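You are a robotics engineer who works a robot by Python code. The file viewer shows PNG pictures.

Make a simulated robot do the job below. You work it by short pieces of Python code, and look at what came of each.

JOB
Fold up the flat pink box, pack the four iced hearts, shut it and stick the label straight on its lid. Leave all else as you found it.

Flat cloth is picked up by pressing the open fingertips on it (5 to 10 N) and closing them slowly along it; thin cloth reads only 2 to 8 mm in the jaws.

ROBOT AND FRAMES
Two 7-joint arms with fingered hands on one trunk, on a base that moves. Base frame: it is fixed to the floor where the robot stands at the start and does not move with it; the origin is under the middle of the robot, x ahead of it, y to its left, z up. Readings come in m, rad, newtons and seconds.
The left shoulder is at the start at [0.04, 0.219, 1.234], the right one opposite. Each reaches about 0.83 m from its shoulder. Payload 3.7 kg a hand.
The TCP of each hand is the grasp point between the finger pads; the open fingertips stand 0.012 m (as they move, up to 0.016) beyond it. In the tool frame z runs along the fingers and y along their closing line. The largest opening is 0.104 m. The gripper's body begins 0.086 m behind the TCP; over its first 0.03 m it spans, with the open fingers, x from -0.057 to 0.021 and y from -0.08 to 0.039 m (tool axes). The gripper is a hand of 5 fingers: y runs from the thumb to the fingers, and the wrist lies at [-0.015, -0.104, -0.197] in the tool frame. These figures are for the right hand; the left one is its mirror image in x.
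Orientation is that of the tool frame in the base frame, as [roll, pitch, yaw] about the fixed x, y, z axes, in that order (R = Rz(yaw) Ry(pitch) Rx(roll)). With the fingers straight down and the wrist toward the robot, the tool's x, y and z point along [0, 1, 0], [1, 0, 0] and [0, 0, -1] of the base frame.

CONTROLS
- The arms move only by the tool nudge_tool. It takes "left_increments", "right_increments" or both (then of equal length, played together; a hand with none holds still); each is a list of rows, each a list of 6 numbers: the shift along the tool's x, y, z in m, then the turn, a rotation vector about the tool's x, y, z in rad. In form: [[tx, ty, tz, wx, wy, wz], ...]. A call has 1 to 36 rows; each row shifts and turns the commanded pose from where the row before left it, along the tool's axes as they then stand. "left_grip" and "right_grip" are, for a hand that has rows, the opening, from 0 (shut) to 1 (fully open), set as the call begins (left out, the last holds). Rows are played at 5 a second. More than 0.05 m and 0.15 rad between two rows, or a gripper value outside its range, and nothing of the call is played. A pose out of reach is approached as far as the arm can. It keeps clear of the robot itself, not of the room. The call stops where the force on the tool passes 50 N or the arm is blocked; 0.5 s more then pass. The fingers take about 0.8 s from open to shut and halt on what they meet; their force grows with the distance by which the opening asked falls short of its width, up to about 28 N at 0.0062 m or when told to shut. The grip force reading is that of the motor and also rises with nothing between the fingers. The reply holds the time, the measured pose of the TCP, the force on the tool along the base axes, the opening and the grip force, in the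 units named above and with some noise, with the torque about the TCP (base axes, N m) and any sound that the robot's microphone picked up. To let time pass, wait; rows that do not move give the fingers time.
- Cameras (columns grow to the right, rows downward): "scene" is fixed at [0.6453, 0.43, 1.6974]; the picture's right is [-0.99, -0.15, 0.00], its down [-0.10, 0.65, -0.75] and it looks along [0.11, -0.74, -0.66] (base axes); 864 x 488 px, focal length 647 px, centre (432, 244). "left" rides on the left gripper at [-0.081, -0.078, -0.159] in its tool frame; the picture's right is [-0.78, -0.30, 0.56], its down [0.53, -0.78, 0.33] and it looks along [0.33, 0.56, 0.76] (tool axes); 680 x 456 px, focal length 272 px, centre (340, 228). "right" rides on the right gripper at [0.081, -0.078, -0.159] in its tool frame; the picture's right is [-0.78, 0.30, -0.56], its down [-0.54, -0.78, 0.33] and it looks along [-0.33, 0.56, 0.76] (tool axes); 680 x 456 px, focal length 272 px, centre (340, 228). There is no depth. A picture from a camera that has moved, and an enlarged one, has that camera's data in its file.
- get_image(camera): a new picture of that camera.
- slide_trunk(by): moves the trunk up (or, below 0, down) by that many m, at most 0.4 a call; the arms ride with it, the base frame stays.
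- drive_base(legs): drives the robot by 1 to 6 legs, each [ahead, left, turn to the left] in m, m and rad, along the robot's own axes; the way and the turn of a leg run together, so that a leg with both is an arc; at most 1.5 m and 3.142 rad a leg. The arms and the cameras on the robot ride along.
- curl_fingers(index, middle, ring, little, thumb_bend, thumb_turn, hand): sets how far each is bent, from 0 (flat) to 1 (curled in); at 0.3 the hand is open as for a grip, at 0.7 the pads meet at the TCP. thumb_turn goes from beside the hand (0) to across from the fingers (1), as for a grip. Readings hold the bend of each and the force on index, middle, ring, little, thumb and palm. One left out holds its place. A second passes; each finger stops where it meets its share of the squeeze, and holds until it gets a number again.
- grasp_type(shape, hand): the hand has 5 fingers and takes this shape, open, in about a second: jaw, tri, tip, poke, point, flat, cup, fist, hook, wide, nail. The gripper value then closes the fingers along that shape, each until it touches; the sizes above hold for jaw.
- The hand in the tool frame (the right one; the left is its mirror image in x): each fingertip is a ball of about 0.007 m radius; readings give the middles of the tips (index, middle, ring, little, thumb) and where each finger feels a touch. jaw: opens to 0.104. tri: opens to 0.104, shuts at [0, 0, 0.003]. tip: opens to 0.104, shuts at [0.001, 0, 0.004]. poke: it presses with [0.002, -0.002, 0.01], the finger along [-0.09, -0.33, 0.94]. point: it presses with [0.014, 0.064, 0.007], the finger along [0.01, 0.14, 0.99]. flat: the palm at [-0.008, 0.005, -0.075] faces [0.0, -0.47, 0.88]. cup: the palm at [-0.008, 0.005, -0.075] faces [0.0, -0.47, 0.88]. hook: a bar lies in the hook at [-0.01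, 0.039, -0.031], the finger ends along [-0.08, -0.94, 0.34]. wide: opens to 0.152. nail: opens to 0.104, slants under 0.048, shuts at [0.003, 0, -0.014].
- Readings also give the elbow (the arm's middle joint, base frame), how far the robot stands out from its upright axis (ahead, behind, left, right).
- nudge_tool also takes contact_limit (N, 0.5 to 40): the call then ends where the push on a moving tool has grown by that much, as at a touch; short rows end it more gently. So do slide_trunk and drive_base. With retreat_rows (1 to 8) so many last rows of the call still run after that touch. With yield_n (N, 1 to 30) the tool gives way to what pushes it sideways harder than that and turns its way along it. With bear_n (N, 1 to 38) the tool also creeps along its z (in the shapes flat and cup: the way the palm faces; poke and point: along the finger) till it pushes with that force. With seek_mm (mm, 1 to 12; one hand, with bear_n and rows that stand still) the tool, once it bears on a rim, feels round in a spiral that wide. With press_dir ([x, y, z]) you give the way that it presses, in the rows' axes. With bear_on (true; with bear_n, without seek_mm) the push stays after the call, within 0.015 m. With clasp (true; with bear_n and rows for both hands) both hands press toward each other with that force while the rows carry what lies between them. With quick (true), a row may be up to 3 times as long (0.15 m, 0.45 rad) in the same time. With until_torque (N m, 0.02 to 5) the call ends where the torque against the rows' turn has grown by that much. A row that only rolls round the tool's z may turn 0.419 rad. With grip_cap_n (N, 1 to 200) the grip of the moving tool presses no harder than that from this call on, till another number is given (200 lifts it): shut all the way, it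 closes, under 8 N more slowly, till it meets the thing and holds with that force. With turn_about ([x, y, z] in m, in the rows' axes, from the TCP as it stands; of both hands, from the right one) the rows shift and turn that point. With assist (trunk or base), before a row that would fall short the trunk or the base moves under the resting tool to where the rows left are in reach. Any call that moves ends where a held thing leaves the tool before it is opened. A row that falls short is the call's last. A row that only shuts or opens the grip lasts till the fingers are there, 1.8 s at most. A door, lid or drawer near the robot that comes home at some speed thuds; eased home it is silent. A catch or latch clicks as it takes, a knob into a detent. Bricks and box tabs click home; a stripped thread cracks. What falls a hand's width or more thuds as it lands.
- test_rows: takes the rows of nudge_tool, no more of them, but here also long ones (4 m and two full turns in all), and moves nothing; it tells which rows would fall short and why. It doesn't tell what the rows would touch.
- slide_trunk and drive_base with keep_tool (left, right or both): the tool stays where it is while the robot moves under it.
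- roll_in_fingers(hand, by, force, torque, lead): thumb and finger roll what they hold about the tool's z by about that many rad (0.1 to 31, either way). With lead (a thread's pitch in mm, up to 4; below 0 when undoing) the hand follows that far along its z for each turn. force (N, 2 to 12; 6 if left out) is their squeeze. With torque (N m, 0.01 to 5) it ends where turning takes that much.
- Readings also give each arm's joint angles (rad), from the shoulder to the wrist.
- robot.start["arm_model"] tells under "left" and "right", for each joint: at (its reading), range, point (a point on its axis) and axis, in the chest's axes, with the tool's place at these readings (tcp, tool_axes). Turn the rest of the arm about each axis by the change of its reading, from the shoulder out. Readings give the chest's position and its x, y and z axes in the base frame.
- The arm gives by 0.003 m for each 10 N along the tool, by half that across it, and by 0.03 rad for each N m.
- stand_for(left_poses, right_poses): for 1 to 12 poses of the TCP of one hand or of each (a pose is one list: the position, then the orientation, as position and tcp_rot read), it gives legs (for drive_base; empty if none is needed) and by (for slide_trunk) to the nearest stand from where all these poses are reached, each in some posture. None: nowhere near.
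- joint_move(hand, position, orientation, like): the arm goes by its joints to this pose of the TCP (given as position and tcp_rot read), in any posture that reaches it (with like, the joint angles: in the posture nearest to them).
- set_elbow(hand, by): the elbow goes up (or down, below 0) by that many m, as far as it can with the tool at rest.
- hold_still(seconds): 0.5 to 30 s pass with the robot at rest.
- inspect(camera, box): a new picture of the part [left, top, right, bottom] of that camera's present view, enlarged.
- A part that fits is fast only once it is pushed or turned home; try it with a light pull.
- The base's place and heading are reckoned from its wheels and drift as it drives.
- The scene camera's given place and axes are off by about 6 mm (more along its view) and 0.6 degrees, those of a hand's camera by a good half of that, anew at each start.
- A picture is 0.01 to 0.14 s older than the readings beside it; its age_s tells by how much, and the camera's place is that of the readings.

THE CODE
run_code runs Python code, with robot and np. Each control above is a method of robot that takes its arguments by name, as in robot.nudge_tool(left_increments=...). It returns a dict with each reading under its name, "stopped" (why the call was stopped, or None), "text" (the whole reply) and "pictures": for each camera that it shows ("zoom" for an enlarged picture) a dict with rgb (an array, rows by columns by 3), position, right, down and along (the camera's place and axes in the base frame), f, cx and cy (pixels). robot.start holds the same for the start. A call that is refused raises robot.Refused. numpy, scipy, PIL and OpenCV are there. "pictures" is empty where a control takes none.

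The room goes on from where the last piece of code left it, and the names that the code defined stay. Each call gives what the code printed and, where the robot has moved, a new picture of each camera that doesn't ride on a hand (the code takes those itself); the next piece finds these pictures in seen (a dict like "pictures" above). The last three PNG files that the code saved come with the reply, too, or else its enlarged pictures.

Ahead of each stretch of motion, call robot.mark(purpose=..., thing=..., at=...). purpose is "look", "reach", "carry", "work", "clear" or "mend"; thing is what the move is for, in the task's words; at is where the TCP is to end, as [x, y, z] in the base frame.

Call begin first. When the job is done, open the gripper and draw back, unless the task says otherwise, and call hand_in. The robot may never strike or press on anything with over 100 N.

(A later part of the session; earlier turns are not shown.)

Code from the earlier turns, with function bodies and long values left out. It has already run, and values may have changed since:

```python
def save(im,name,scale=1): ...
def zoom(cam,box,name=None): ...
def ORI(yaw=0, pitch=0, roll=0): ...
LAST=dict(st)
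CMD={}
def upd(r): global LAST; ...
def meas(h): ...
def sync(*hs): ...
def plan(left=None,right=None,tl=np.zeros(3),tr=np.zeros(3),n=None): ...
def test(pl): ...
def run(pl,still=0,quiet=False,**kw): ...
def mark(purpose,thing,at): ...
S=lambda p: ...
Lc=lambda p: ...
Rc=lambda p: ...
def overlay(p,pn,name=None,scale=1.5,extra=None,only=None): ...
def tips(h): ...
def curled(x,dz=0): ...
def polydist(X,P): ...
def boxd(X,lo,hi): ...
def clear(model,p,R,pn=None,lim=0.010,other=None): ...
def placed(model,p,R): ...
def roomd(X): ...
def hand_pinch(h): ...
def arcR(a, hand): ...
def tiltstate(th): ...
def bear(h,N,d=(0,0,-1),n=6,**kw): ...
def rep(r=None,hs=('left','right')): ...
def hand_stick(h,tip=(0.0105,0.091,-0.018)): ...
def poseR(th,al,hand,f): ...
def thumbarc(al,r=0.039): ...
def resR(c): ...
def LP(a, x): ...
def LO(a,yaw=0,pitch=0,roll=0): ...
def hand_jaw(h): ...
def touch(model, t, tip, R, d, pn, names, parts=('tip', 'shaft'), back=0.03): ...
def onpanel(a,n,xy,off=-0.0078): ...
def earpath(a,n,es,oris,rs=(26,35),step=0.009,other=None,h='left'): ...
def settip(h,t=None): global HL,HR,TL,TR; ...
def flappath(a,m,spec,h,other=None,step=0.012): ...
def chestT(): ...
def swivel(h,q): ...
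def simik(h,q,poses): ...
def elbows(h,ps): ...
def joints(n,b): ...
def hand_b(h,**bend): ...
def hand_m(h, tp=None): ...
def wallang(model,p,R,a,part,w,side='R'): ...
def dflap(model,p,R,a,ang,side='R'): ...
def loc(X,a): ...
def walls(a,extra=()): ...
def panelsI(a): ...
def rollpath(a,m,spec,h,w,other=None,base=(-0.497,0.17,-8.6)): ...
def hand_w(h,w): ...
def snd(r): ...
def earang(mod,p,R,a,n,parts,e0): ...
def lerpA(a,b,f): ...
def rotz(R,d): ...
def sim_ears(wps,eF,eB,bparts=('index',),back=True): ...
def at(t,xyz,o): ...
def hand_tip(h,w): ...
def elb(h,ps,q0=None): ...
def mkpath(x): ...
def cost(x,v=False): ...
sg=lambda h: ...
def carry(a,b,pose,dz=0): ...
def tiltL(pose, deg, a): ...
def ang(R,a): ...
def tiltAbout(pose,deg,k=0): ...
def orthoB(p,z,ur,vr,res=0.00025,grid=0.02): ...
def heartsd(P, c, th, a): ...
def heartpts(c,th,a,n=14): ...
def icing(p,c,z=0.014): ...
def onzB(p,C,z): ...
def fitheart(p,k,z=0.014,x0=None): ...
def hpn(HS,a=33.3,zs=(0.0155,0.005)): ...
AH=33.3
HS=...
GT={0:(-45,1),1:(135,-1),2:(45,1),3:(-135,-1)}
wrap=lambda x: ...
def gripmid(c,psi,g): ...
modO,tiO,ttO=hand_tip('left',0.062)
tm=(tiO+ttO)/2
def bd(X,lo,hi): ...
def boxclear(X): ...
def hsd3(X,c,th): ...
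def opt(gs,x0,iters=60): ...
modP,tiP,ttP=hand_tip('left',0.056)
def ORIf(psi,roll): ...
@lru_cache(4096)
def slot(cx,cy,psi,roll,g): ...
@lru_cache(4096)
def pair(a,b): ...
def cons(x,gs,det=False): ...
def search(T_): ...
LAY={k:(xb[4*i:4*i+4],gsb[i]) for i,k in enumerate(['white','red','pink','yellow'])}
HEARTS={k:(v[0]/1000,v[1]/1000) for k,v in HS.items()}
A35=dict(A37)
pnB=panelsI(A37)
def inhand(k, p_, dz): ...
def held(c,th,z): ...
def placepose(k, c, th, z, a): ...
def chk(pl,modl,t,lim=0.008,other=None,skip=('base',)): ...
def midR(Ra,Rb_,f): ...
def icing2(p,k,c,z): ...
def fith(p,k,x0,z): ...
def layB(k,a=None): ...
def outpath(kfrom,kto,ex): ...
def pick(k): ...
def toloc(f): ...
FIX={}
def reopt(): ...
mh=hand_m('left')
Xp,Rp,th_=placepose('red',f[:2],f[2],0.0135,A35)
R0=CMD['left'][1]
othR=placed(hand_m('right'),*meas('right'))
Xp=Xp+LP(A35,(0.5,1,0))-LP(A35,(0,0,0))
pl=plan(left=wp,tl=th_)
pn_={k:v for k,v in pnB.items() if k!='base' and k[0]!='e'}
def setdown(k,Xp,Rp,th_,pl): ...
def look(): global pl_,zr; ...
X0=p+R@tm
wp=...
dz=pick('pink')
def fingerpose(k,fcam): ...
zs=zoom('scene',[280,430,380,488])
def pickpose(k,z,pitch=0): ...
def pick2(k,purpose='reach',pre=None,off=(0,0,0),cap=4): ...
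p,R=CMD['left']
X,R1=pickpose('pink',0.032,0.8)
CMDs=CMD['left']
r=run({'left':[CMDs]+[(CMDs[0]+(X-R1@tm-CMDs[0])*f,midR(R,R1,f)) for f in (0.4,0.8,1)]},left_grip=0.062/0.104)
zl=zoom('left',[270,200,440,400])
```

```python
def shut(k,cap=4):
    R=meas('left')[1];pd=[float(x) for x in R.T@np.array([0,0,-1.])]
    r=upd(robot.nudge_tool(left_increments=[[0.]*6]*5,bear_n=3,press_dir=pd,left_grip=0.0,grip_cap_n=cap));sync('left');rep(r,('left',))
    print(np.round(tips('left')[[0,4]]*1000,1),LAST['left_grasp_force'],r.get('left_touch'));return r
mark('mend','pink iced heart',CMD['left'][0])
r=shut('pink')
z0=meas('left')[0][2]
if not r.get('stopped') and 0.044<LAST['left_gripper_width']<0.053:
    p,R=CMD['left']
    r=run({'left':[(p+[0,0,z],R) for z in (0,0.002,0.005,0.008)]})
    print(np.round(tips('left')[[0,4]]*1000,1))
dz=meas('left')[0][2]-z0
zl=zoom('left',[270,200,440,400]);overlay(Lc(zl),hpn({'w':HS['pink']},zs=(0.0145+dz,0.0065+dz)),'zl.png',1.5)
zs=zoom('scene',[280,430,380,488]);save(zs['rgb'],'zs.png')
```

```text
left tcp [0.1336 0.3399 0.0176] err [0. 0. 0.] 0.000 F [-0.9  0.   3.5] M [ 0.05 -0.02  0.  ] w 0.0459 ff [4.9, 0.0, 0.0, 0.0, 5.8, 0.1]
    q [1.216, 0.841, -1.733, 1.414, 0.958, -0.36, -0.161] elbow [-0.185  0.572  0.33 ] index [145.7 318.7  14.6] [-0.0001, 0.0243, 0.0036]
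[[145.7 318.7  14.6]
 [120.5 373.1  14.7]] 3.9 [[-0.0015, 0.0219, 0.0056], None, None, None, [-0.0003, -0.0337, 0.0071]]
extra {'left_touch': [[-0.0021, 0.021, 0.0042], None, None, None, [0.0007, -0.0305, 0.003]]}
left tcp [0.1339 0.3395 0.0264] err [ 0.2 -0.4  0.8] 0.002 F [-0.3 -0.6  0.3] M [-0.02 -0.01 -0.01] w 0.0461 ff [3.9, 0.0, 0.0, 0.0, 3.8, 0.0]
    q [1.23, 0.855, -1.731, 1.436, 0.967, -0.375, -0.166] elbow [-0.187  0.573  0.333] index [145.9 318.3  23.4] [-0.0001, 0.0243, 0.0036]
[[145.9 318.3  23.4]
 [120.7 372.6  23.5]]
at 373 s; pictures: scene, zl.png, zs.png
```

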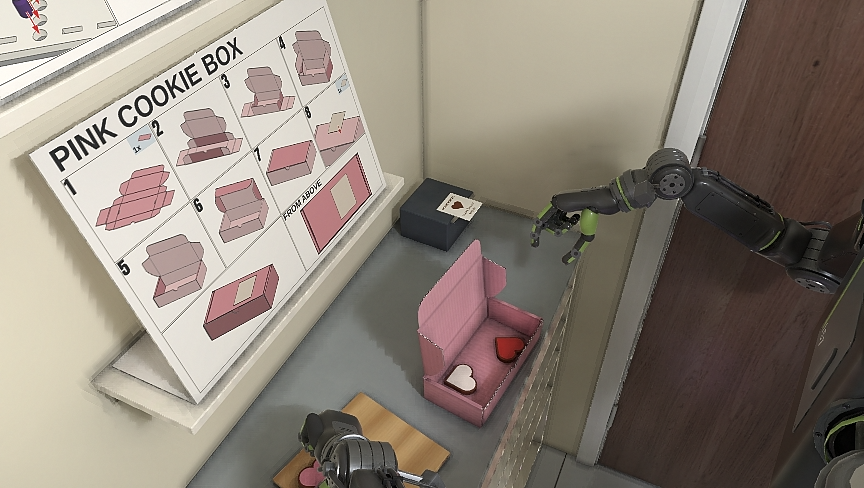

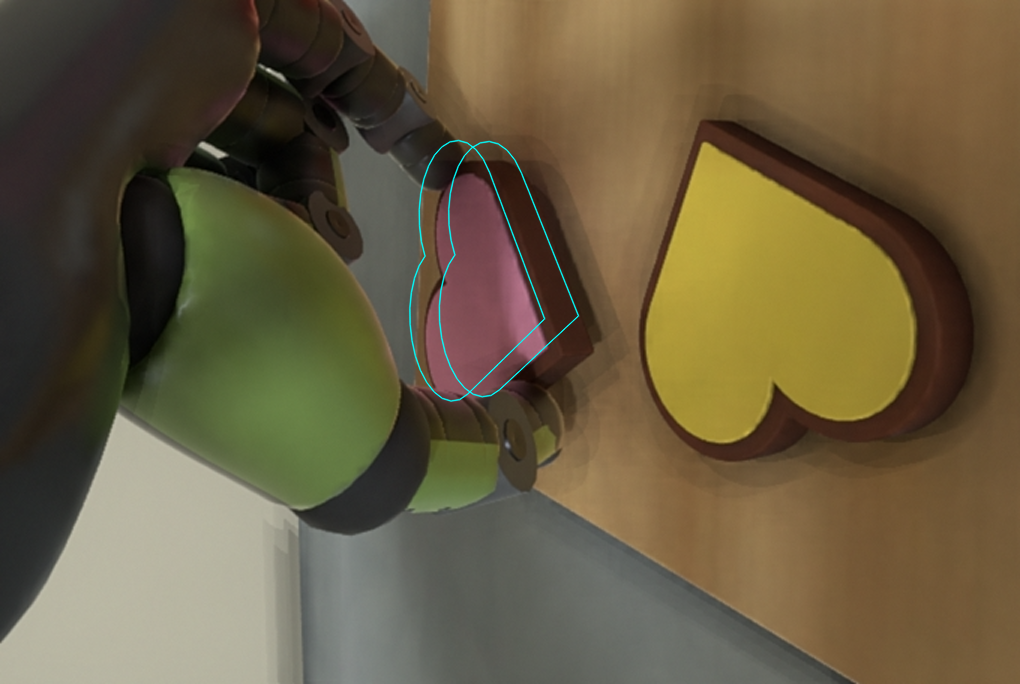

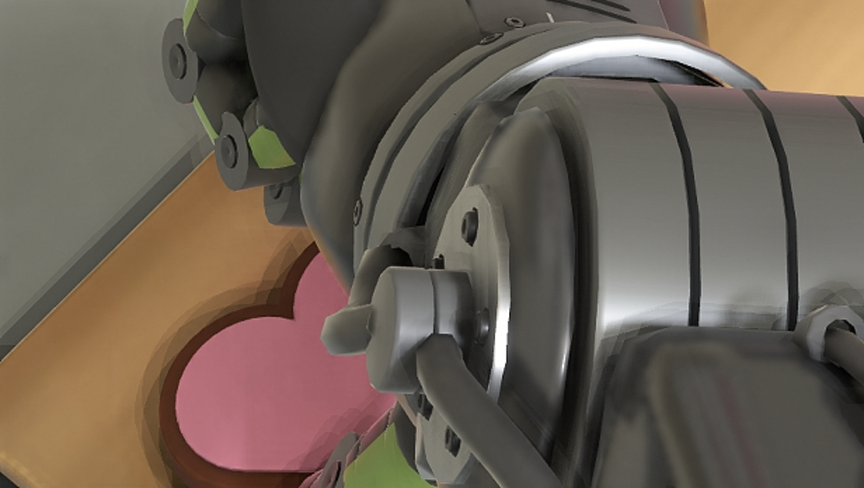

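```python
f,e=fith(Lc(zl),'pink',(129,353,161),0.0155+dz);ff=fingerpose('pink',f);print(f,e,ff)
FIX['red']=toloc((-23.5,7.8,-19.3));HELD='pink';reopt()
f=np.array([0.5*(f[0]-1.4+ff[0]),0.5*(f[1]-1.0+ff[1]),f[2]]);print(f)
HEARTS.pop('pink',None)
mh=hand_m('left');mh['heart']=held(f[:2],f[2],0.010+dz)
Xp,Rp,th_=placepose('pink',f[:2],f[2],0.0115,A35);print(loc(Xp,A35),ang(Rp,A35),th_);R0=CMD['left'][1]
X0=CMD['left'][0]+R0@th_
wp=[(X0+[-0.008,-0.01,0.02],R0,0.012),(np.array([0.05,0.265,0.072]),R0,0.03),(LP(A35,(-32,135,78)),midR(R0,Rp,0.5),0.035),(LP(A35,(-26,55,78)),Rp,0.035),(Xp+[-0.022,0.012,0.052],Rp,0.025),(Xp+[-0.006,0.001,0.018],Rp,0.015),(Xp+[0,0,0.003],Rp,0.007)]
pl=plan(left=wp,tl=th_);chk(pl,mh,th_,other=othR);r=test(pl)
```

```text
None None [129.8197 353.0138 159.9031]
[ 20.2  49.7 -90.7  28.    1. ] th 44 [ 34.6  12.7  29.5 112.4  25.3   9.    9.5   5.8]
[-12.4 -55.2 -57.   -0.8   2. ] th -12 [  5.   39.1 120.9  15.4   4.2   6.5   7.1   6.9  51.9  51.4]
[ 12.1 -21.  -59.9  27.7   3. ] th 165 [37.1  6.6 92.1 44.1 16.4  5.4 16.4 12.4 12.8 13.2  5.1 12.8]
[-27.1  12.5 -90.    5.1   0. ] th -135 [ 3.9 43.5 50.2 91.8  5.9 31.6 30.1  7.3  3.9  6.9 20.5  3.9  7.   9.6]
Traceback (most recent call last):
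  File "code204", line 3, in <module>
    f=np.array([0.5*(f[0]-1.4+ff[0]),0.5*(f[1]-1.0+ff[1]),f[2]]);print(f)
                     ~^^^
TypeError: 'NoneType' object is not subscriptable
at 373 s; pictures: none, as the robot has not moved
```

```python
f=ff.copy();overlay(Lc(zl),hpn({'w':f+[1.4,1,0]},zs=(0.0145+dz,0.0065+dz)),'zl.png',1.5)
HEARTS.pop('pink',None)
mh=hand_m('left');mh['heart']=held(f[:2],f[2],0.010+dz)
Xp,Rp,th_=placepose('pink',f[:2],f[2],0.0115,A35);print(loc(Xp,A35),ang(Rp,A35),th_);R0=CMD['left'][1]
X0=CMD['left'][0]+R0@th_
wp=[(X0+[-0.008,-0.01,0.02],R0,0.012),(np.array([0.05,0.265,0.072]),R0,0.03),(LP(A35,(-32,135,78)),midR(R0,Rp,0.5),0.035),(LP(A35,(-26,55,78)),Rp,0.035),(Xp+[-0.022,0.012,0.052],Rp,0.025),(Xp+[-0.006,0.001,0.018],Rp,0.015),(Xp+[0,0,0.003],Rp,0.007)]
pl=plan(left=wp,tl=th_);chk(pl,mh,th_,other=othR);r=test(pl)
```

```text
[ 16.3 -28.2  11.5] [-58.6   0.8  27.7] [ 0.0006 -0.0057  0.0035]
[ 99.9 300.1  22.7] [-56.5   0.7  27.7] heart-board:8
[ 96.6 294.7  32.6] [-56.5   0.7  27.7] 
[ 93.3 289.2  42.5] [-56.5   0.7  27.7] 
[ 75.7 267.7  50.5] [-56.5   0.7  27.7] 
[ 57.8 245.8  58.6] [-56.5   0.7  27.7] 
[ 39.9 224.   66.6] [-56.5   0.7  27.7] 
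[ 20.8 200.5  72.7] [-56.6   0.7  27.7] 
[ -0.7 173.9  74.9] [-57.    0.7  27.7] 
[-22.2 147.2  77. ] [-57.4   0.7  27.7] 
[-30.6 116.5  78. ] [-57.8   0.8  27.7] 
[-28.   82.3  78. ] [-58.2   0.8  27.7] 
[-24.8  50.3  77.1] [-58.6   0.8  27.7] 
[-18.8  27.   72.5] [-58.6   0.8  27.7] 
[-12.9   3.7  68. ] [-58.6   0.8  27.7] 
[ -6.9 -19.2  63.2] [-58.6   0.8  27.7] 
[ -0.4 -22.5  50.4] [-58.6   0.8  27.7] 
[  6.1 -25.8  37.7] [-58.6   0.8  27.7] 
[ 11.2 -28.   27.2] [-58.6   0.8  27.7] 
[ 13.7 -28.1  20.9] [-58.6   0.8  27.7] 
[ 16.3 -28.2  14.5] [-58.6   0.8  27.7] heart-table:7
rows 19 TEST: every row is in reach
left fingertips at the last pose, as now bent (base frame): [[0.662, -0.315, 0.836], [0.638, -0.288, 0.891], [0.649, -0.284, 0.906], [0.656, -0.283, 0.916], [0.655, -0.254, 0.836]]
at 373 s; pictures: scene, zl.png
```

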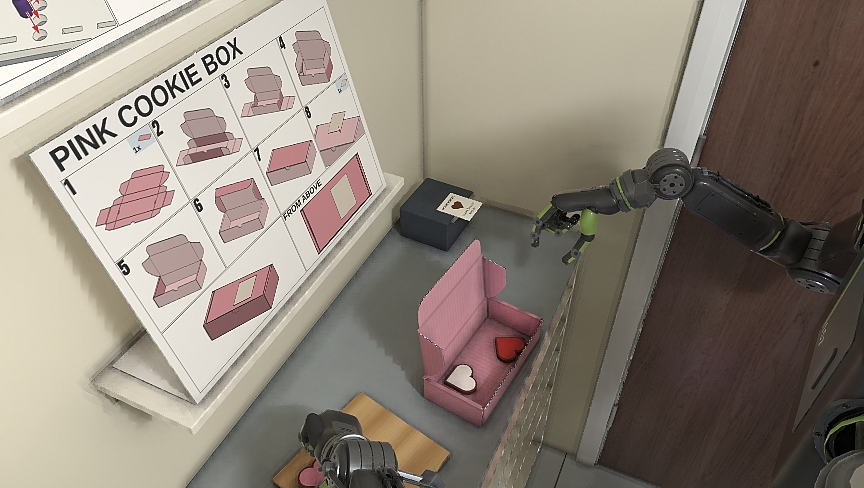

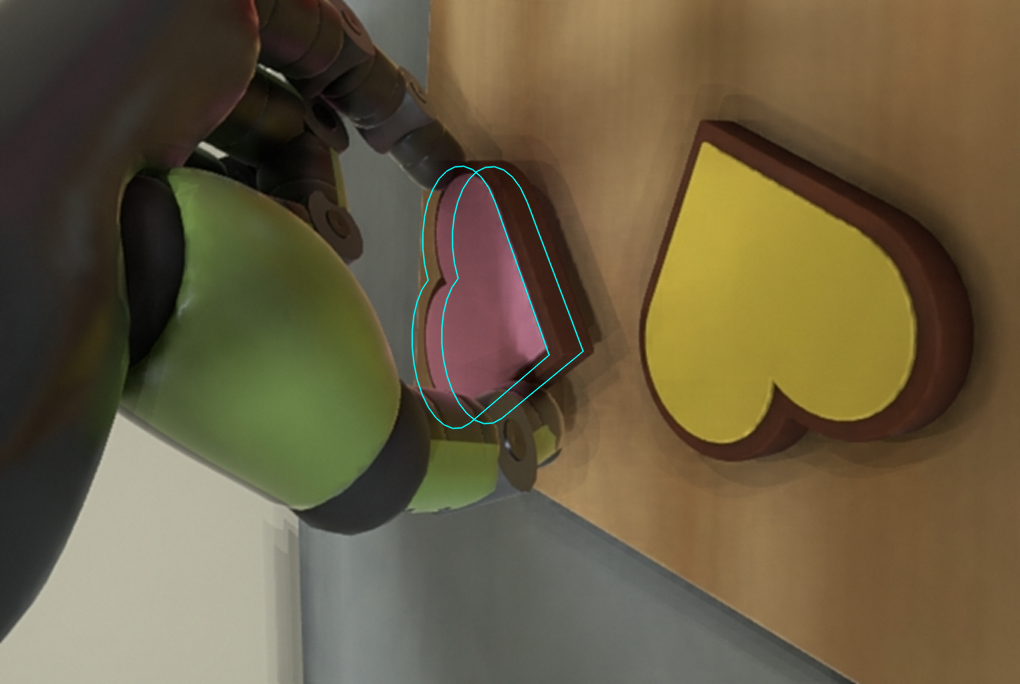

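```python
Xp=Xp+[0.001,0,0]
wp[-1]=(Xp+[0,0,0.003],Rp,0.007);pl=plan(left=wp,tl=th_)
setdown('pink',Xp,Rp,th_,pl);look()
```

```text
extra {'left_touch': [[-0.0022, 0.0215, 0.0039], None, None, None, [-0.0004, -0.0295, 0.0043]]}
left tcp [0.0113 0.0244 0.017 ] err [ 1.6 -0.6 -0.4] 0.003 F [ 0.5 -0.4 -0.3] M [-0.02 -0.02  0.01] w 0.0461 ff [3.4, 0.1, 0.0, 0.1, 3.5, 0.0]
    q [1.04, 0.178, -1.578, 1.466, 0.337, -0.974, 0.438] elbow [-0.151  0.38   0.251] index [22.6  2.8 14.1] [-0.0001, 0.0243, 0.0036]
[array([ 34. , -54.3,  14.1]), array([ 3.8, -2.5, 14. ])] [ 17.3 -28.   11.5]
extra {'left_touch': [[-0.0021, 0.0207, 0.0044], None, None, None, [0.0, -0.03, 0.0042]], 'stopped in row 6 (left hand)': "the force on the tool changed by as much as was asked; the commanded pose now lies on the row's line, as far along as the tool got"}
STOPPED: stopped in row 6 (left hand): the force on the tool changed by as much as was asked; the commanded pose now lies on the row's line, as far along as the tool got
left tcp [0.0113 0.0247 0.0123] err [0. 0. 0.] 0.000 F [-0.1 -0.3  0.9] M [-0.01  0.02 -0.02] w 0.0461 ff [3.7, 0.1, 0.0, 0.1, 3.7, 0.0]
    q [1.044, 0.175, -1.599, 1.456, 0.332, -0.962, 0.457] elbow [-0.149  0.377  0.25 ] index [22.6  3.1  9.3] [-0.0001, 0.0243, 0.0036]
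[array([ 33.9, -54. ,   9.3]), array([ 3.9, -2.2,  9.4])]
at 380 s; pictures: scene, zr.png, l.png
```

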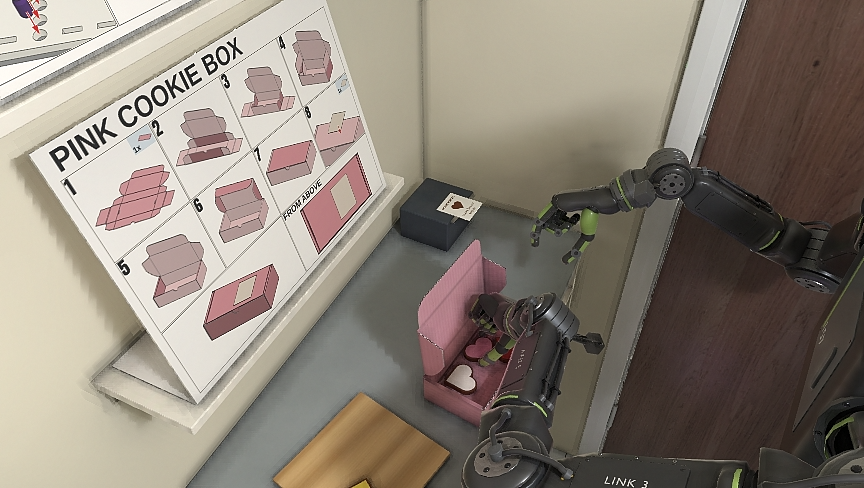

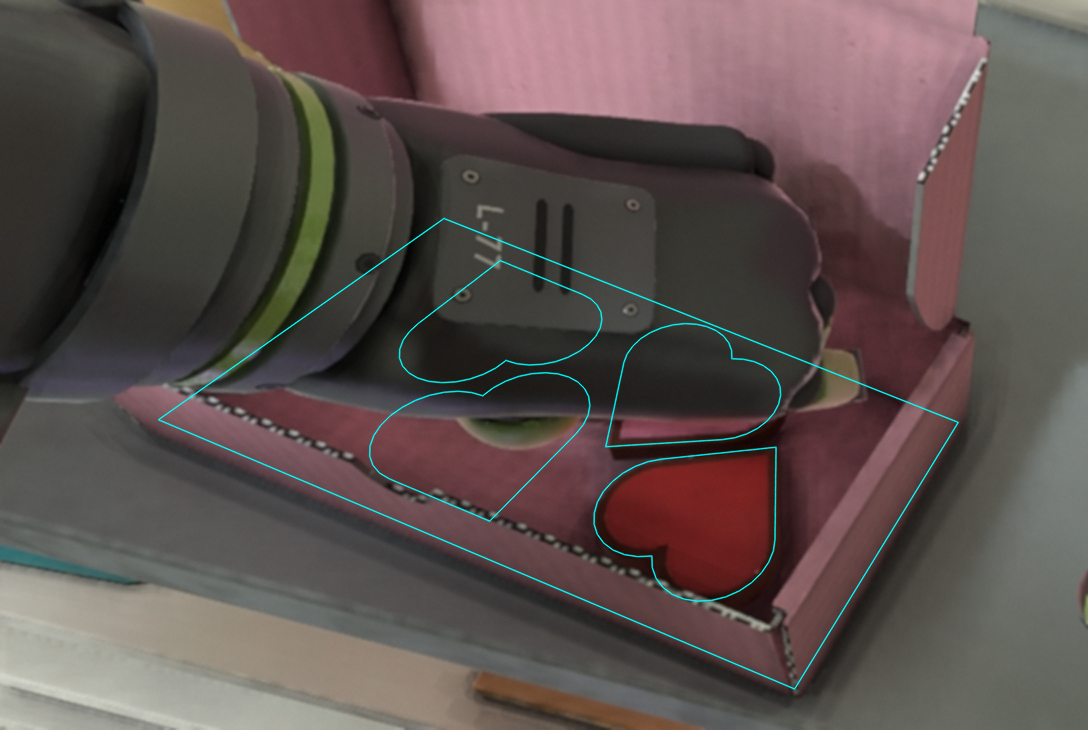

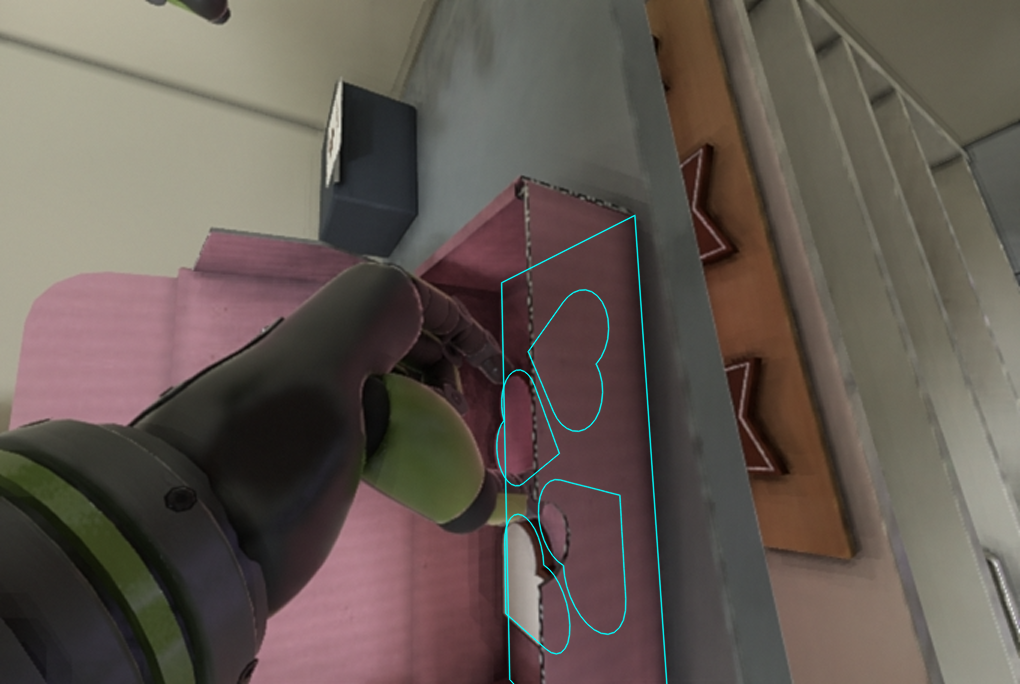

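```python
zLab_l2=zoom('left',[195,45,300,180])
p,R=CMD['left'];X0=p+R@tm-R[:,1]*0.005;X,R1=pickpose('yellow',0.045,0.8)
keep=CMD['left'];CMD['left']=(X0-R@tm+[0,0,0.0005],R)
wp=[(X0+[-0.005,0.002,0.018],R,0.010),(X0+[-0.02,0.012,0.046],R,0.02),(LP(A35,(-20,20,76)),R,0.03)]
plA=plan(left=wp,tl=tm);plA['left']=[keep,keep,(0.5*(keep[0]+CMD['left'][0]),R)]+plA['left']
print([clear(modP,p,R,pn_,0.006,othR) for p,R in plA['left']])
CMD['left']=plA['left'][-1]
wp=[(LP(A35,(-34,80,80)),midR(R,R1,0.2),0.04),(LP(A35,(-44,150,82)),midR(R,R1,0.45),0.04),(np.array([0.02,0.295,0.072]),midR(R,R1,0.8),0.04),(X,R1,0.03)]
plB=plan(left=wp,tl=tm);CMD['left']=keep
cl=[clear(modO,p,R,pn_,0.008,othR) for p,R in plB['left']];print(cl)
r=test({'left':plA['left']+plB['left'][1:]})
if not any(cl) and 'every row' in r['text']:
    mark('clear','pink iced heart',plA['left'][-1][0])
    r=run(plA,left_grip=0.055/0.104,quiet=True)
    if not r.get('stopped'):
        mark('reach','yellow iced heart',plB['left'][-1][0])
        r=run(plB,left_grip=0.062/0.104)
    zl=zoom('left',[270,200,440,400]);f,e=fith(Lc(zl),'yellow',HS['yellow'],0.0155);print(f,e,np.round(HS['yellow'],1))
    overlay(Lc(zl),hpn({'r':HS['yellow']},zs=(0.0145,)),'zl.png',1.3)
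    zr=zoom('right',[0,150,300,360]);overlay(Rc(zr),{**hpn({k:layB(k) for k in LAY},zs=(0.0085,)),'b':pnB['base']},'zr.png',1.6)
    zs=zoom('scene',[415,290,555,430]);overlay(S(zs),{**hpn({k:layB(k) for k in LAY},zs=(0.0085,)),'b':pnB['base']},'zs.png',1.2)
    for k in ('white','red','pink'): print(np.round(layB(k),1),fith(S(zs),k,layB(k),0.0095),fith(Rc(zr),k,layB(k),0.0095))
```

```text
['little-lid:2 thumb-table:2 index-table:2 index-B:3 ring-lid:5', 'little-lid:2 thumb-table:2 index-table:2 index-B:3 ring-lid:5', 'thumb-table:2 index-table:2 little-lid:3 index-B:5', 'thumb-table:2 index-table:2 little-lid:4 index-B:6', '', '', '', '', '', '']
['', '', '', '', '', '', '', '', '', '']
rows 18 TEST: every row is in reach
left fingertips at the last pose, as now bent (base frame): [[0.815, -0.007, 0.865], [0.798, 0.017, 0.924], [0.809, 0.03, 0.934], [0.817, 0.036, 0.94], [0.776, 0.04, 0.865]]
left tcp [0.0584 0.3539 0.0467] err [-1.4  0.4 -1.6] 0.004 F [-0.4  0.1  0.5] M [-0.02  0.02  0.  ] w 0.0602 ff [0.0, 0.0, 0.1, 0.0, 0.0, 0.1]
    q [1.005, 1.018, -1.372, 1.73, 0.866, -0.74, 0.452] elbow [-0.231  0.616  0.319] index [ 90.3 333.4  42.6] [0.0001, 0.0378, 0.0048]
[ 66.7 348.6 -77.6] 0.38 [ 66.5 349.2 -78.3]
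[ 22.2 107.7  37. ] (array([ 21.9, 108.6,  36.8]), 0.32) (array([ 22.5, 108.5,  37.1]), 0.45)
[-23.5   7.8 -19.3] (array([-23.9,   8.5, -18.7]), 0.55) (array([-23.4,   7.7, -19.4]), 0.36)
[   5.2   38.7 -202.3] (array([   5.8,   38.6, -203.3]), 0.26) (array([   6.1,   37.8, -203.4]), 0.3)
at 386 s; pictures: scene, zl.png, zr.png, zs.png
```

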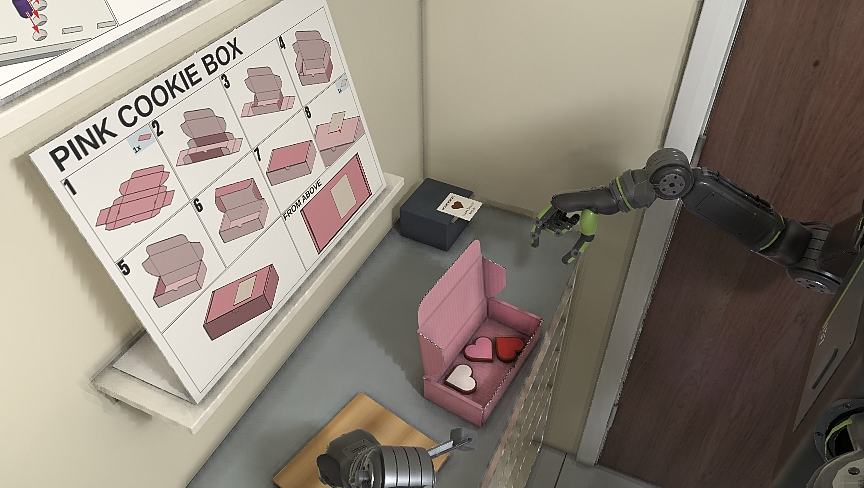

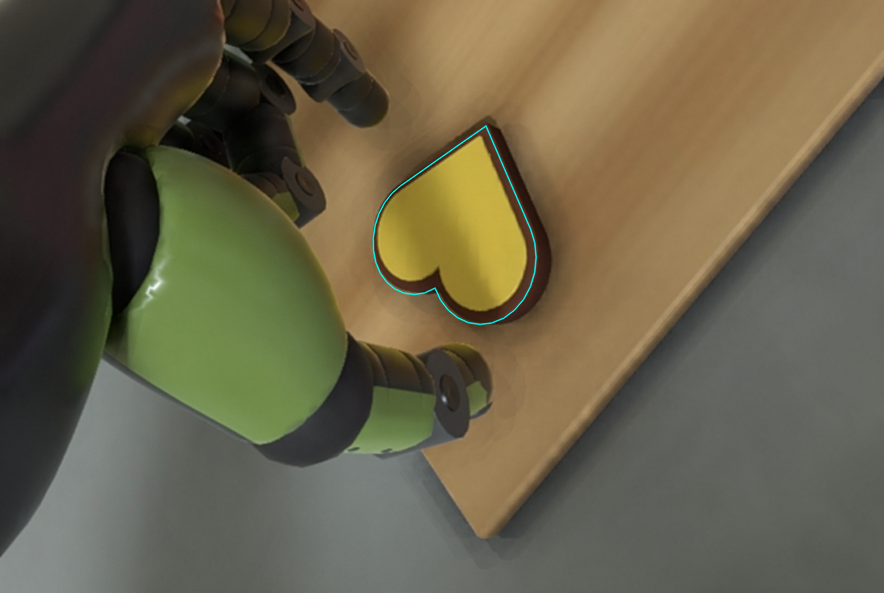

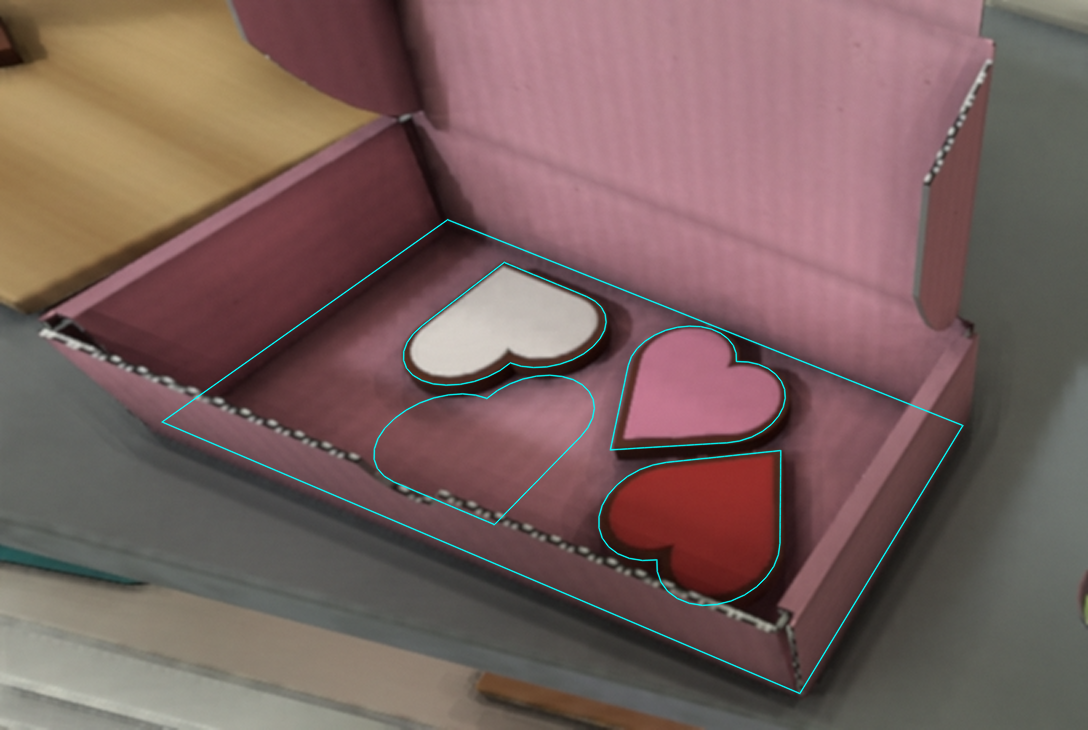

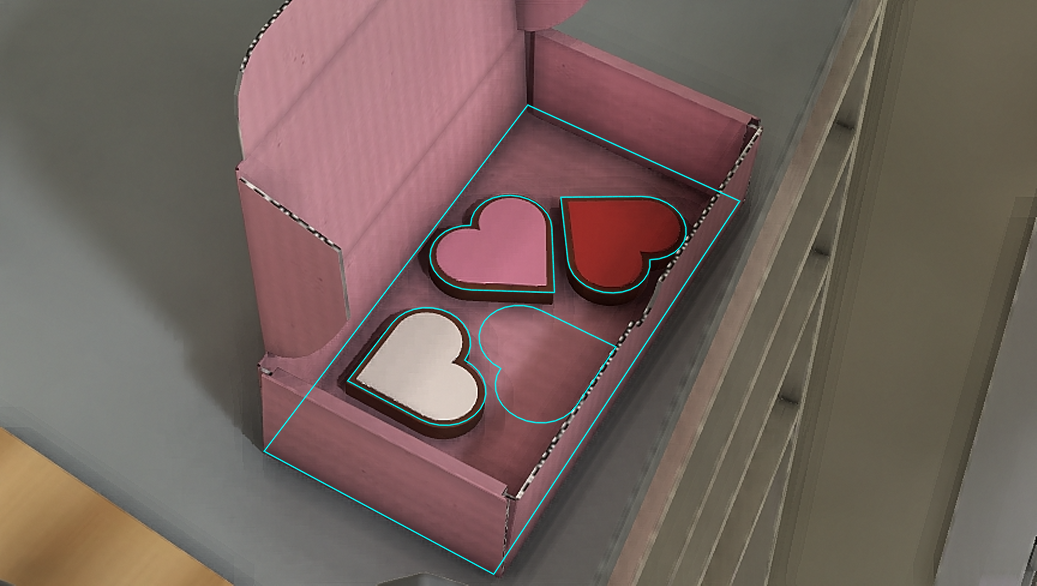

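```python
HS['yellow']=(66.4,348.8,-78.0)
FIX['pink']=toloc((5.9,38.3,-203.3));FIX['white']=toloc((22.1,108.4,36.9));HELD='yellow';reopt()
X,R=pickpose('yellow',0.017,0.8);X=X+np.array([np.cos(np.radians(-33)),np.sin(np.radians(-33)),0])*0.002
mark('reach','yellow iced heart',X-R@tm)
r=run(plan(left=[(X+[0,0,0.008],R,0.012),(X,R,0.005)],tl=tm))
ok=not r.get('stopped')
if ok:
    print(np.round(tips('left')[[0,4]]*1000,1),np.round(X*1000,1))
    r=bear('left',3,n=4);r=shut('yellow');z0=meas('left')[0][2]
    ok=not r.get('stopped') and 0.044<LAST['left_gripper_width']<0.053
if ok:
    p,R=CMD['left'];x,g=LAY['yellow'];mark('carry','yellow iced heart',LP(A35,(*gripmid(x[:2],x[2],g),13)))
    r=run({'left':[(p+[0,0,z],R) for z in (0,0.003,0.009,0.017)]});ok=not r.get('stopped')
    print(np.round(tips('left')[[0,4]]*1000,1));dz=meas('left')[0][2]-z0
zl=zoom('left',[270,200,440,400])
if ok:
    ff=fingerpose('yellow',None);f,e=fith(Lc(zl),'yellow',ff,0.0150+dz);print(f,e,ff)
    overlay(Lc(zl),hpn({'w':ff},zs=(0.014+dz,0.006+dz)),'zl.png',1.5)
```

```text
[ 20.1  50.4 -90.8  28.    1. ] th 44 [ 34.5  12.7  28.7 113.1  25.2   9.1   8.7   5. ]
[-12.4 -55.2 -57.   -0.8   2. ] th -12 [  5.   39.1 120.9  15.4   4.2   6.5   7.1   6.9  52.4  51.8]
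[ 12.9 -21.2 -61.   27.7   3. ] th 164 [38.   5.7 92.6 43.7 17.1  4.9 16.3 12.4 14.2 13.   5.3 12.9]
[-27.   12.6 -90.    5.1   0. ] th -135 [ 4.  43.4 50.1 91.9  6.  31.6 30.   7.2  4.   6.6 20.6  4.   7.5 10.4]
left tcp [0.0578 0.353  0.0193] err [-3.7  1.  -1. ] 0.005 F [ 0.3  0.4 -0.8] M [ 0.01 -0.02  0.  ] w 0.0602 ff [0.0, 0.1, 0.1, 0.0, 0.0, 0.1]
    q [0.955, 0.984, -1.375, 1.677, 0.81, -0.695, 0.476] elbow [-0.232  0.61   0.306] index [ 89.9 332.9  15.1] [0.0001, 0.0378, 0.0048]
[[ 89.9 332.9  15.1]
 [ 26.2 375.6  16.2]] [ 61.1 352.2  17. ]
{'left_mean force': [0.09, 0.42, 2.38], 'left_still pressing with': 3, 'left_touch': [None, None, None, None, [-0.0026, -0.0438, 0.0113]], 'right_mean force': [-0.03, 0.0, 0.06]}
left tcp [0.0582 0.3526 0.0188] err [0. 0. 0.] 0.000 F [ 1.  -0.8  4. ] M [ 0.1   0.12 -0.01] w 0.0634 ff [0.0, 0.0, 0.0, 0.0, 3.4, 0.0]
    q [0.955, 0.981, -1.375, 1.672, 0.812, -0.696, 0.473] elbow [-0.23   0.608  0.307] index [ 90.3 332.4  14.5] [0.0001, 0.0378, 0.0048]
[0.46, 0.93, 0.95, 0.96, 0.44, 1.0] [0.0001, 0.0378, 0.0048] [[0.0903 0.3324 0.0145]
 [0.0563 0.3578 0.0659]
 [0.0625 0.3738 0.0764]]
left tcp [0.0581 0.3526 0.0188] err [0. 0. 0.] 0.000 F [-1.4  0.   2.5] M [ 0.05  0.13 -0.01] w 0.046 ff [3.2, 0.1, 0.0, 0.0, 6.2, 0.0]
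    q [0.955, 0.981, -1.375, 1.67, 0.815, -0.696, 0.471] elbow [-0.23   0.608  0.307] index [ 79.5 338.9  14.4] [-0.0003, 0.0253, 0.0047]
[[ 79.5 338.9  14.4]
 [ 28.3 373.5  15.7]] 3.9 [[0.0003, 0.02, 0.0051], None, None, None, [-0.0016, -0.0365, 0.0087]]
extra {'left_touch': [[-0.0003, 0.02, 0.0053], None, None, None, [0.0011, -0.0306, 0.0051]]}
left tcp [0.0587 0.3527 0.0355] err [ 0.6  0.2 -0.3] 0.004 F [ 0.5 -1.1  1. ] M [ 0.02  0.04 -0.04] w 0.046 ff [3.7, 0.1, 0.1, 0.1, 3.7, 0.0]
    q [0.977, 1.002, -1.363, 1.712, 0.836, -0.731, 0.468] elbow [-0.232  0.613  0.312] index [ 80.  339.   31.2] [-0.0003, 0.0253, 0.0047]
[[ 80.  339.   31.2]
 [ 29.5 373.3  32.1]]
[ 61.8 353.1 -79.4] 0.72 [ 61.6761 351.4753 -79.1353]
at 392 s; pictures: scene, zl.png
```

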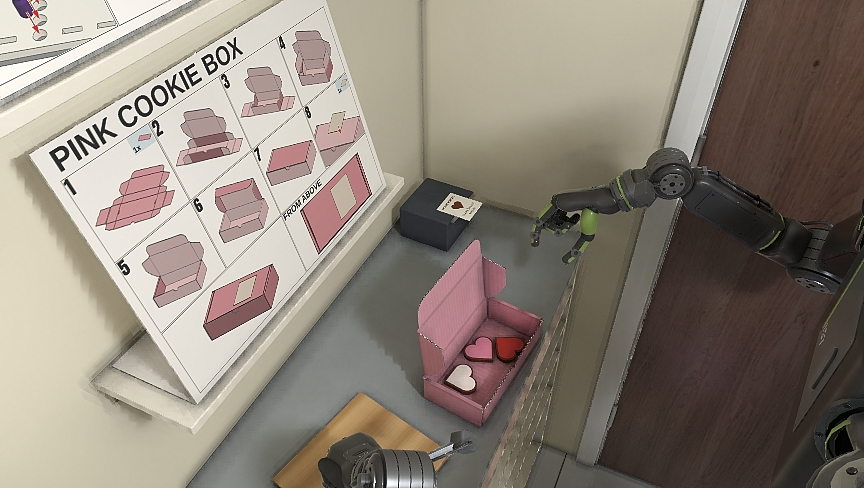

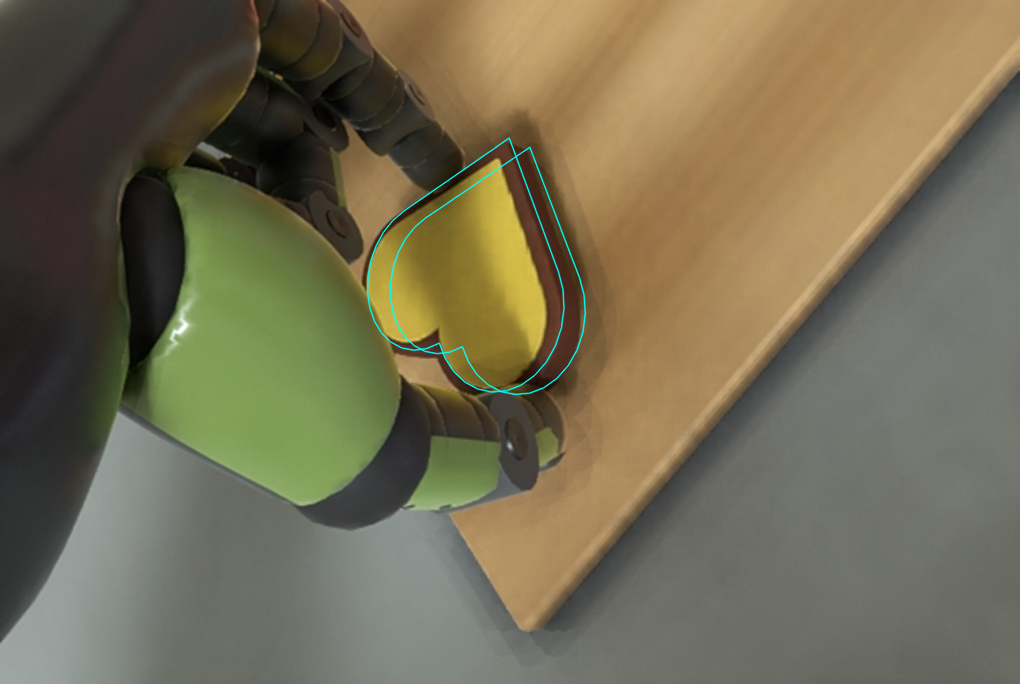

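```python
f=np.array([61.5,352.0,-79.3]);HEARTS.pop('yellow',None)
mh=hand_m('left');mh['heart']=held(f[:2],f[2],0.010+dz)
Xp,Rp,th_=placepose('yellow',f[:2],f[2],0.012,A35);print(loc(Xp,A35),ang(Rp,A35),th_);R0=CMD['left'][1]
X0=CMD['left'][0]+R0@th_
wp=[(np.array([0.025,0.31,0.062]),midR(R0,Rp,0.15),0.025),(LP(A35,(-44,170,80)),midR(R0,Rp,0.5),0.035),(LP(A35,(-48,90,80)),midR(R0,Rp,0.85),0.035),(LP(A35,(-26,34,72)),Rp,0.03),(Xp+[0.004,0,0.036],Rp,0.018),(Xp+[0,0,0.011],Rp,0.010)]
pl=plan(left=wp,tl=th_);cl=[clear(mh,p,R,pn_,0.006,othR) for p,R in pl['left']];print(cl);r=test(pl)
if not any('dL' in c or 'lid' in c or 'iL' in c for c in cl) and 'every row' in r['text']:
    mark('carry','yellow iced heart',Xp-Rp@th_)
    r=run(pl);print([loc(x,A35) for x in tips('left')[[0,4]]],toloc(fingerpose('yellow',None)),LAY['yellow'])
    look();zt=tips('left')[[0,4]][:,2].mean()
    print(fith(Rc(zr),'yellow',layB('yellow'),zt-0.0005),layB('yellow'))
```

```text
[-27.4  20.5  12. ] [-88.6   0.9   5.2] [ 0.0004 -0.0052  0.0038]
['', '', '', '', '', '', '', '', '', '', '', '', '', '', '', '']
rows 15 TEST: every row is in reach
left fingertips at the last pose, as now bent (base frame): [[0.626, -0.249, 0.845], [0.64, -0.222, 0.904], [0.656, -0.226, 0.913], [0.666, -0.229, 0.92], [0.65, -0.193, 0.845]]
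extra {'left_touch': [[0.0, 0.0196, 0.0058], None, None, None, [0.0008, -0.0299, 0.0046]]}
left tcp [-0.03    0.081   0.0259] err [ 0.   1.2 -1. ] 0.005 F [-0.7  0.2 -0.6] M [-0.01 -0.01  0.02] w 0.046 ff [3.6, 0.1, 0.1, 0.0, 3.7, 0.1]
    q [1.105, 0.414, -1.501, 1.445, 1.471, -0.785, -0.658] elbow [-0.146  0.452  0.282] index [-32.5  55.7  21.7] [-0.0003, 0.0253, 0.0047]
[array([-27.4,  -8.9,  21.7]), array([-27.7,  52.2,  22.4])] (np.float64(-27.5), np.float64(13.3), np.float64(-134.69681365353125)) (array([-27.0282,  12.5941, -90.042 ,   5.1071]), 0)
(array([ -19.4,   79.1, -141.9]), 0.97) (np.float64(-29.405333499518225), np.float64(76.93186600769528), np.float64(-142.3544672177616))
at 396 s; pictures: scene, zr.png, l.png
```

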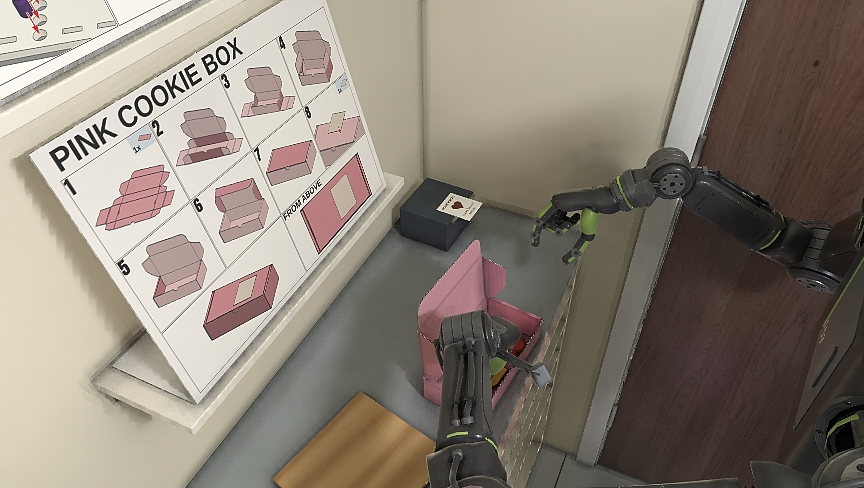

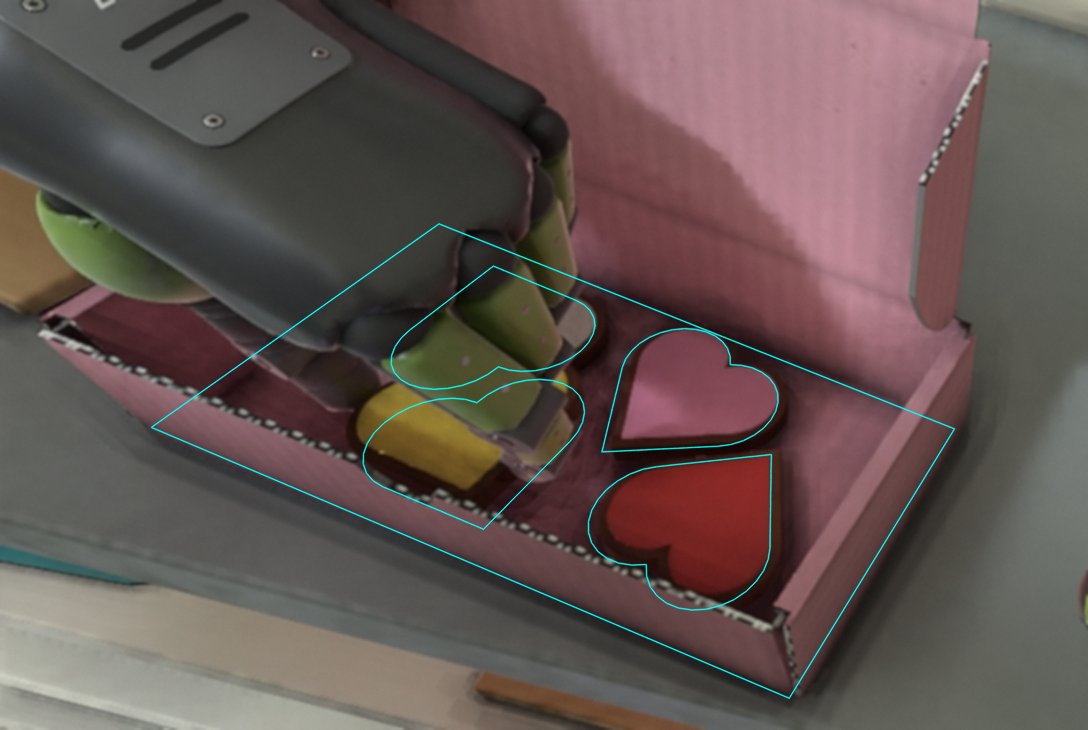

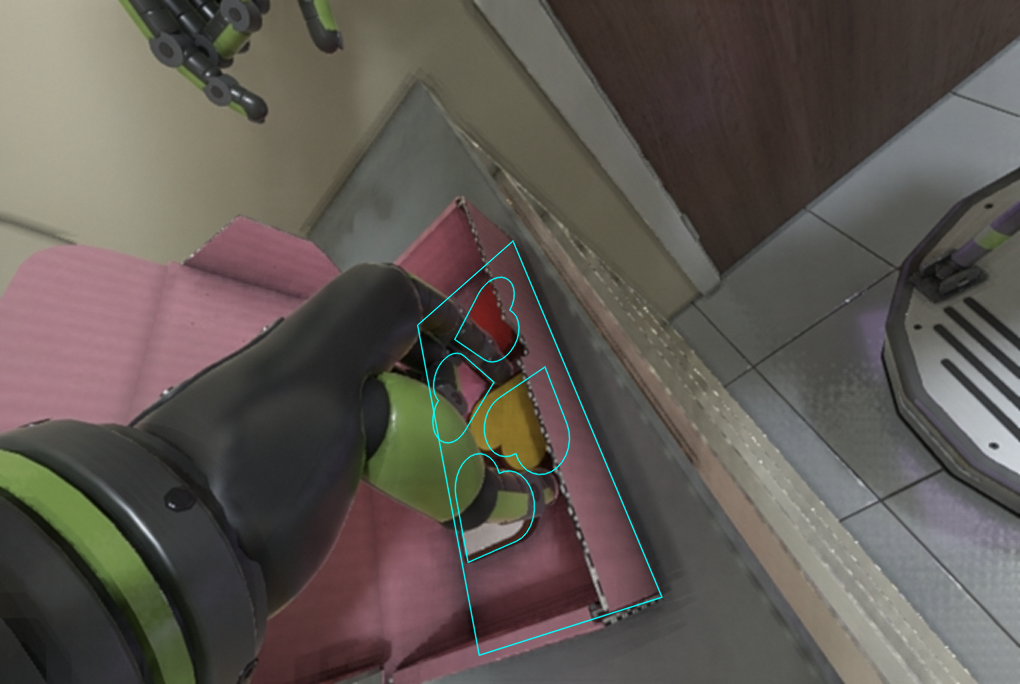

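```python
d=np.array([0,-0.001,0])
r=run(plan(left=[(Xp+d+[0,0,0.001],Rp,0.004),(Xp+d+[0,0,-0.006],Rp,0.0015)],tl=th_),contact_limit=1.2)
print([loc(x,A35) for x in tips('left')[[0,4]]],toloc(fingerpose('yellow',None)))
look()
```

```text
extra {'left_touch': [[0.0006, 0.0196, 0.0046], None, None, None, [0.0013, -0.0306, 0.0044]], 'stopped in row 8 (left hand)': "the force on the tool changed by as much as was asked; the commanded pose now lies on the row's line, as far along as the tool got"}
STOPPED: stopped in row 8 (left hand): the force on the tool changed by as much as was asked; the commanded pose now lies on the row's line, as far along as the tool got
left tcp [-0.0282  0.0802  0.0135] err [0. 0. 0.] 0.000 F [0.2 0.2 0.1] M [ 0.01 -0.01  0.02] w 0.0459 ff [3.5, 0.0, 0.0, 0.0, 3.5, 0.0]
    q [1.082, 0.396, -1.501, 1.407, 1.48, -0.777, -0.7] elbow [-0.149  0.446  0.271] index [-30.9  54.9   9.2] [-0.0003, 0.0253, 0.0047]
[array([-25.7,  -9.4,   9.2]), array([-26.8,  51.5,  10.1])] (np.float64(-26.1), np.float64(12.7), np.float64(-133.97061126019278))
at 398 s; pictures: scene, zr.png, l.png
```

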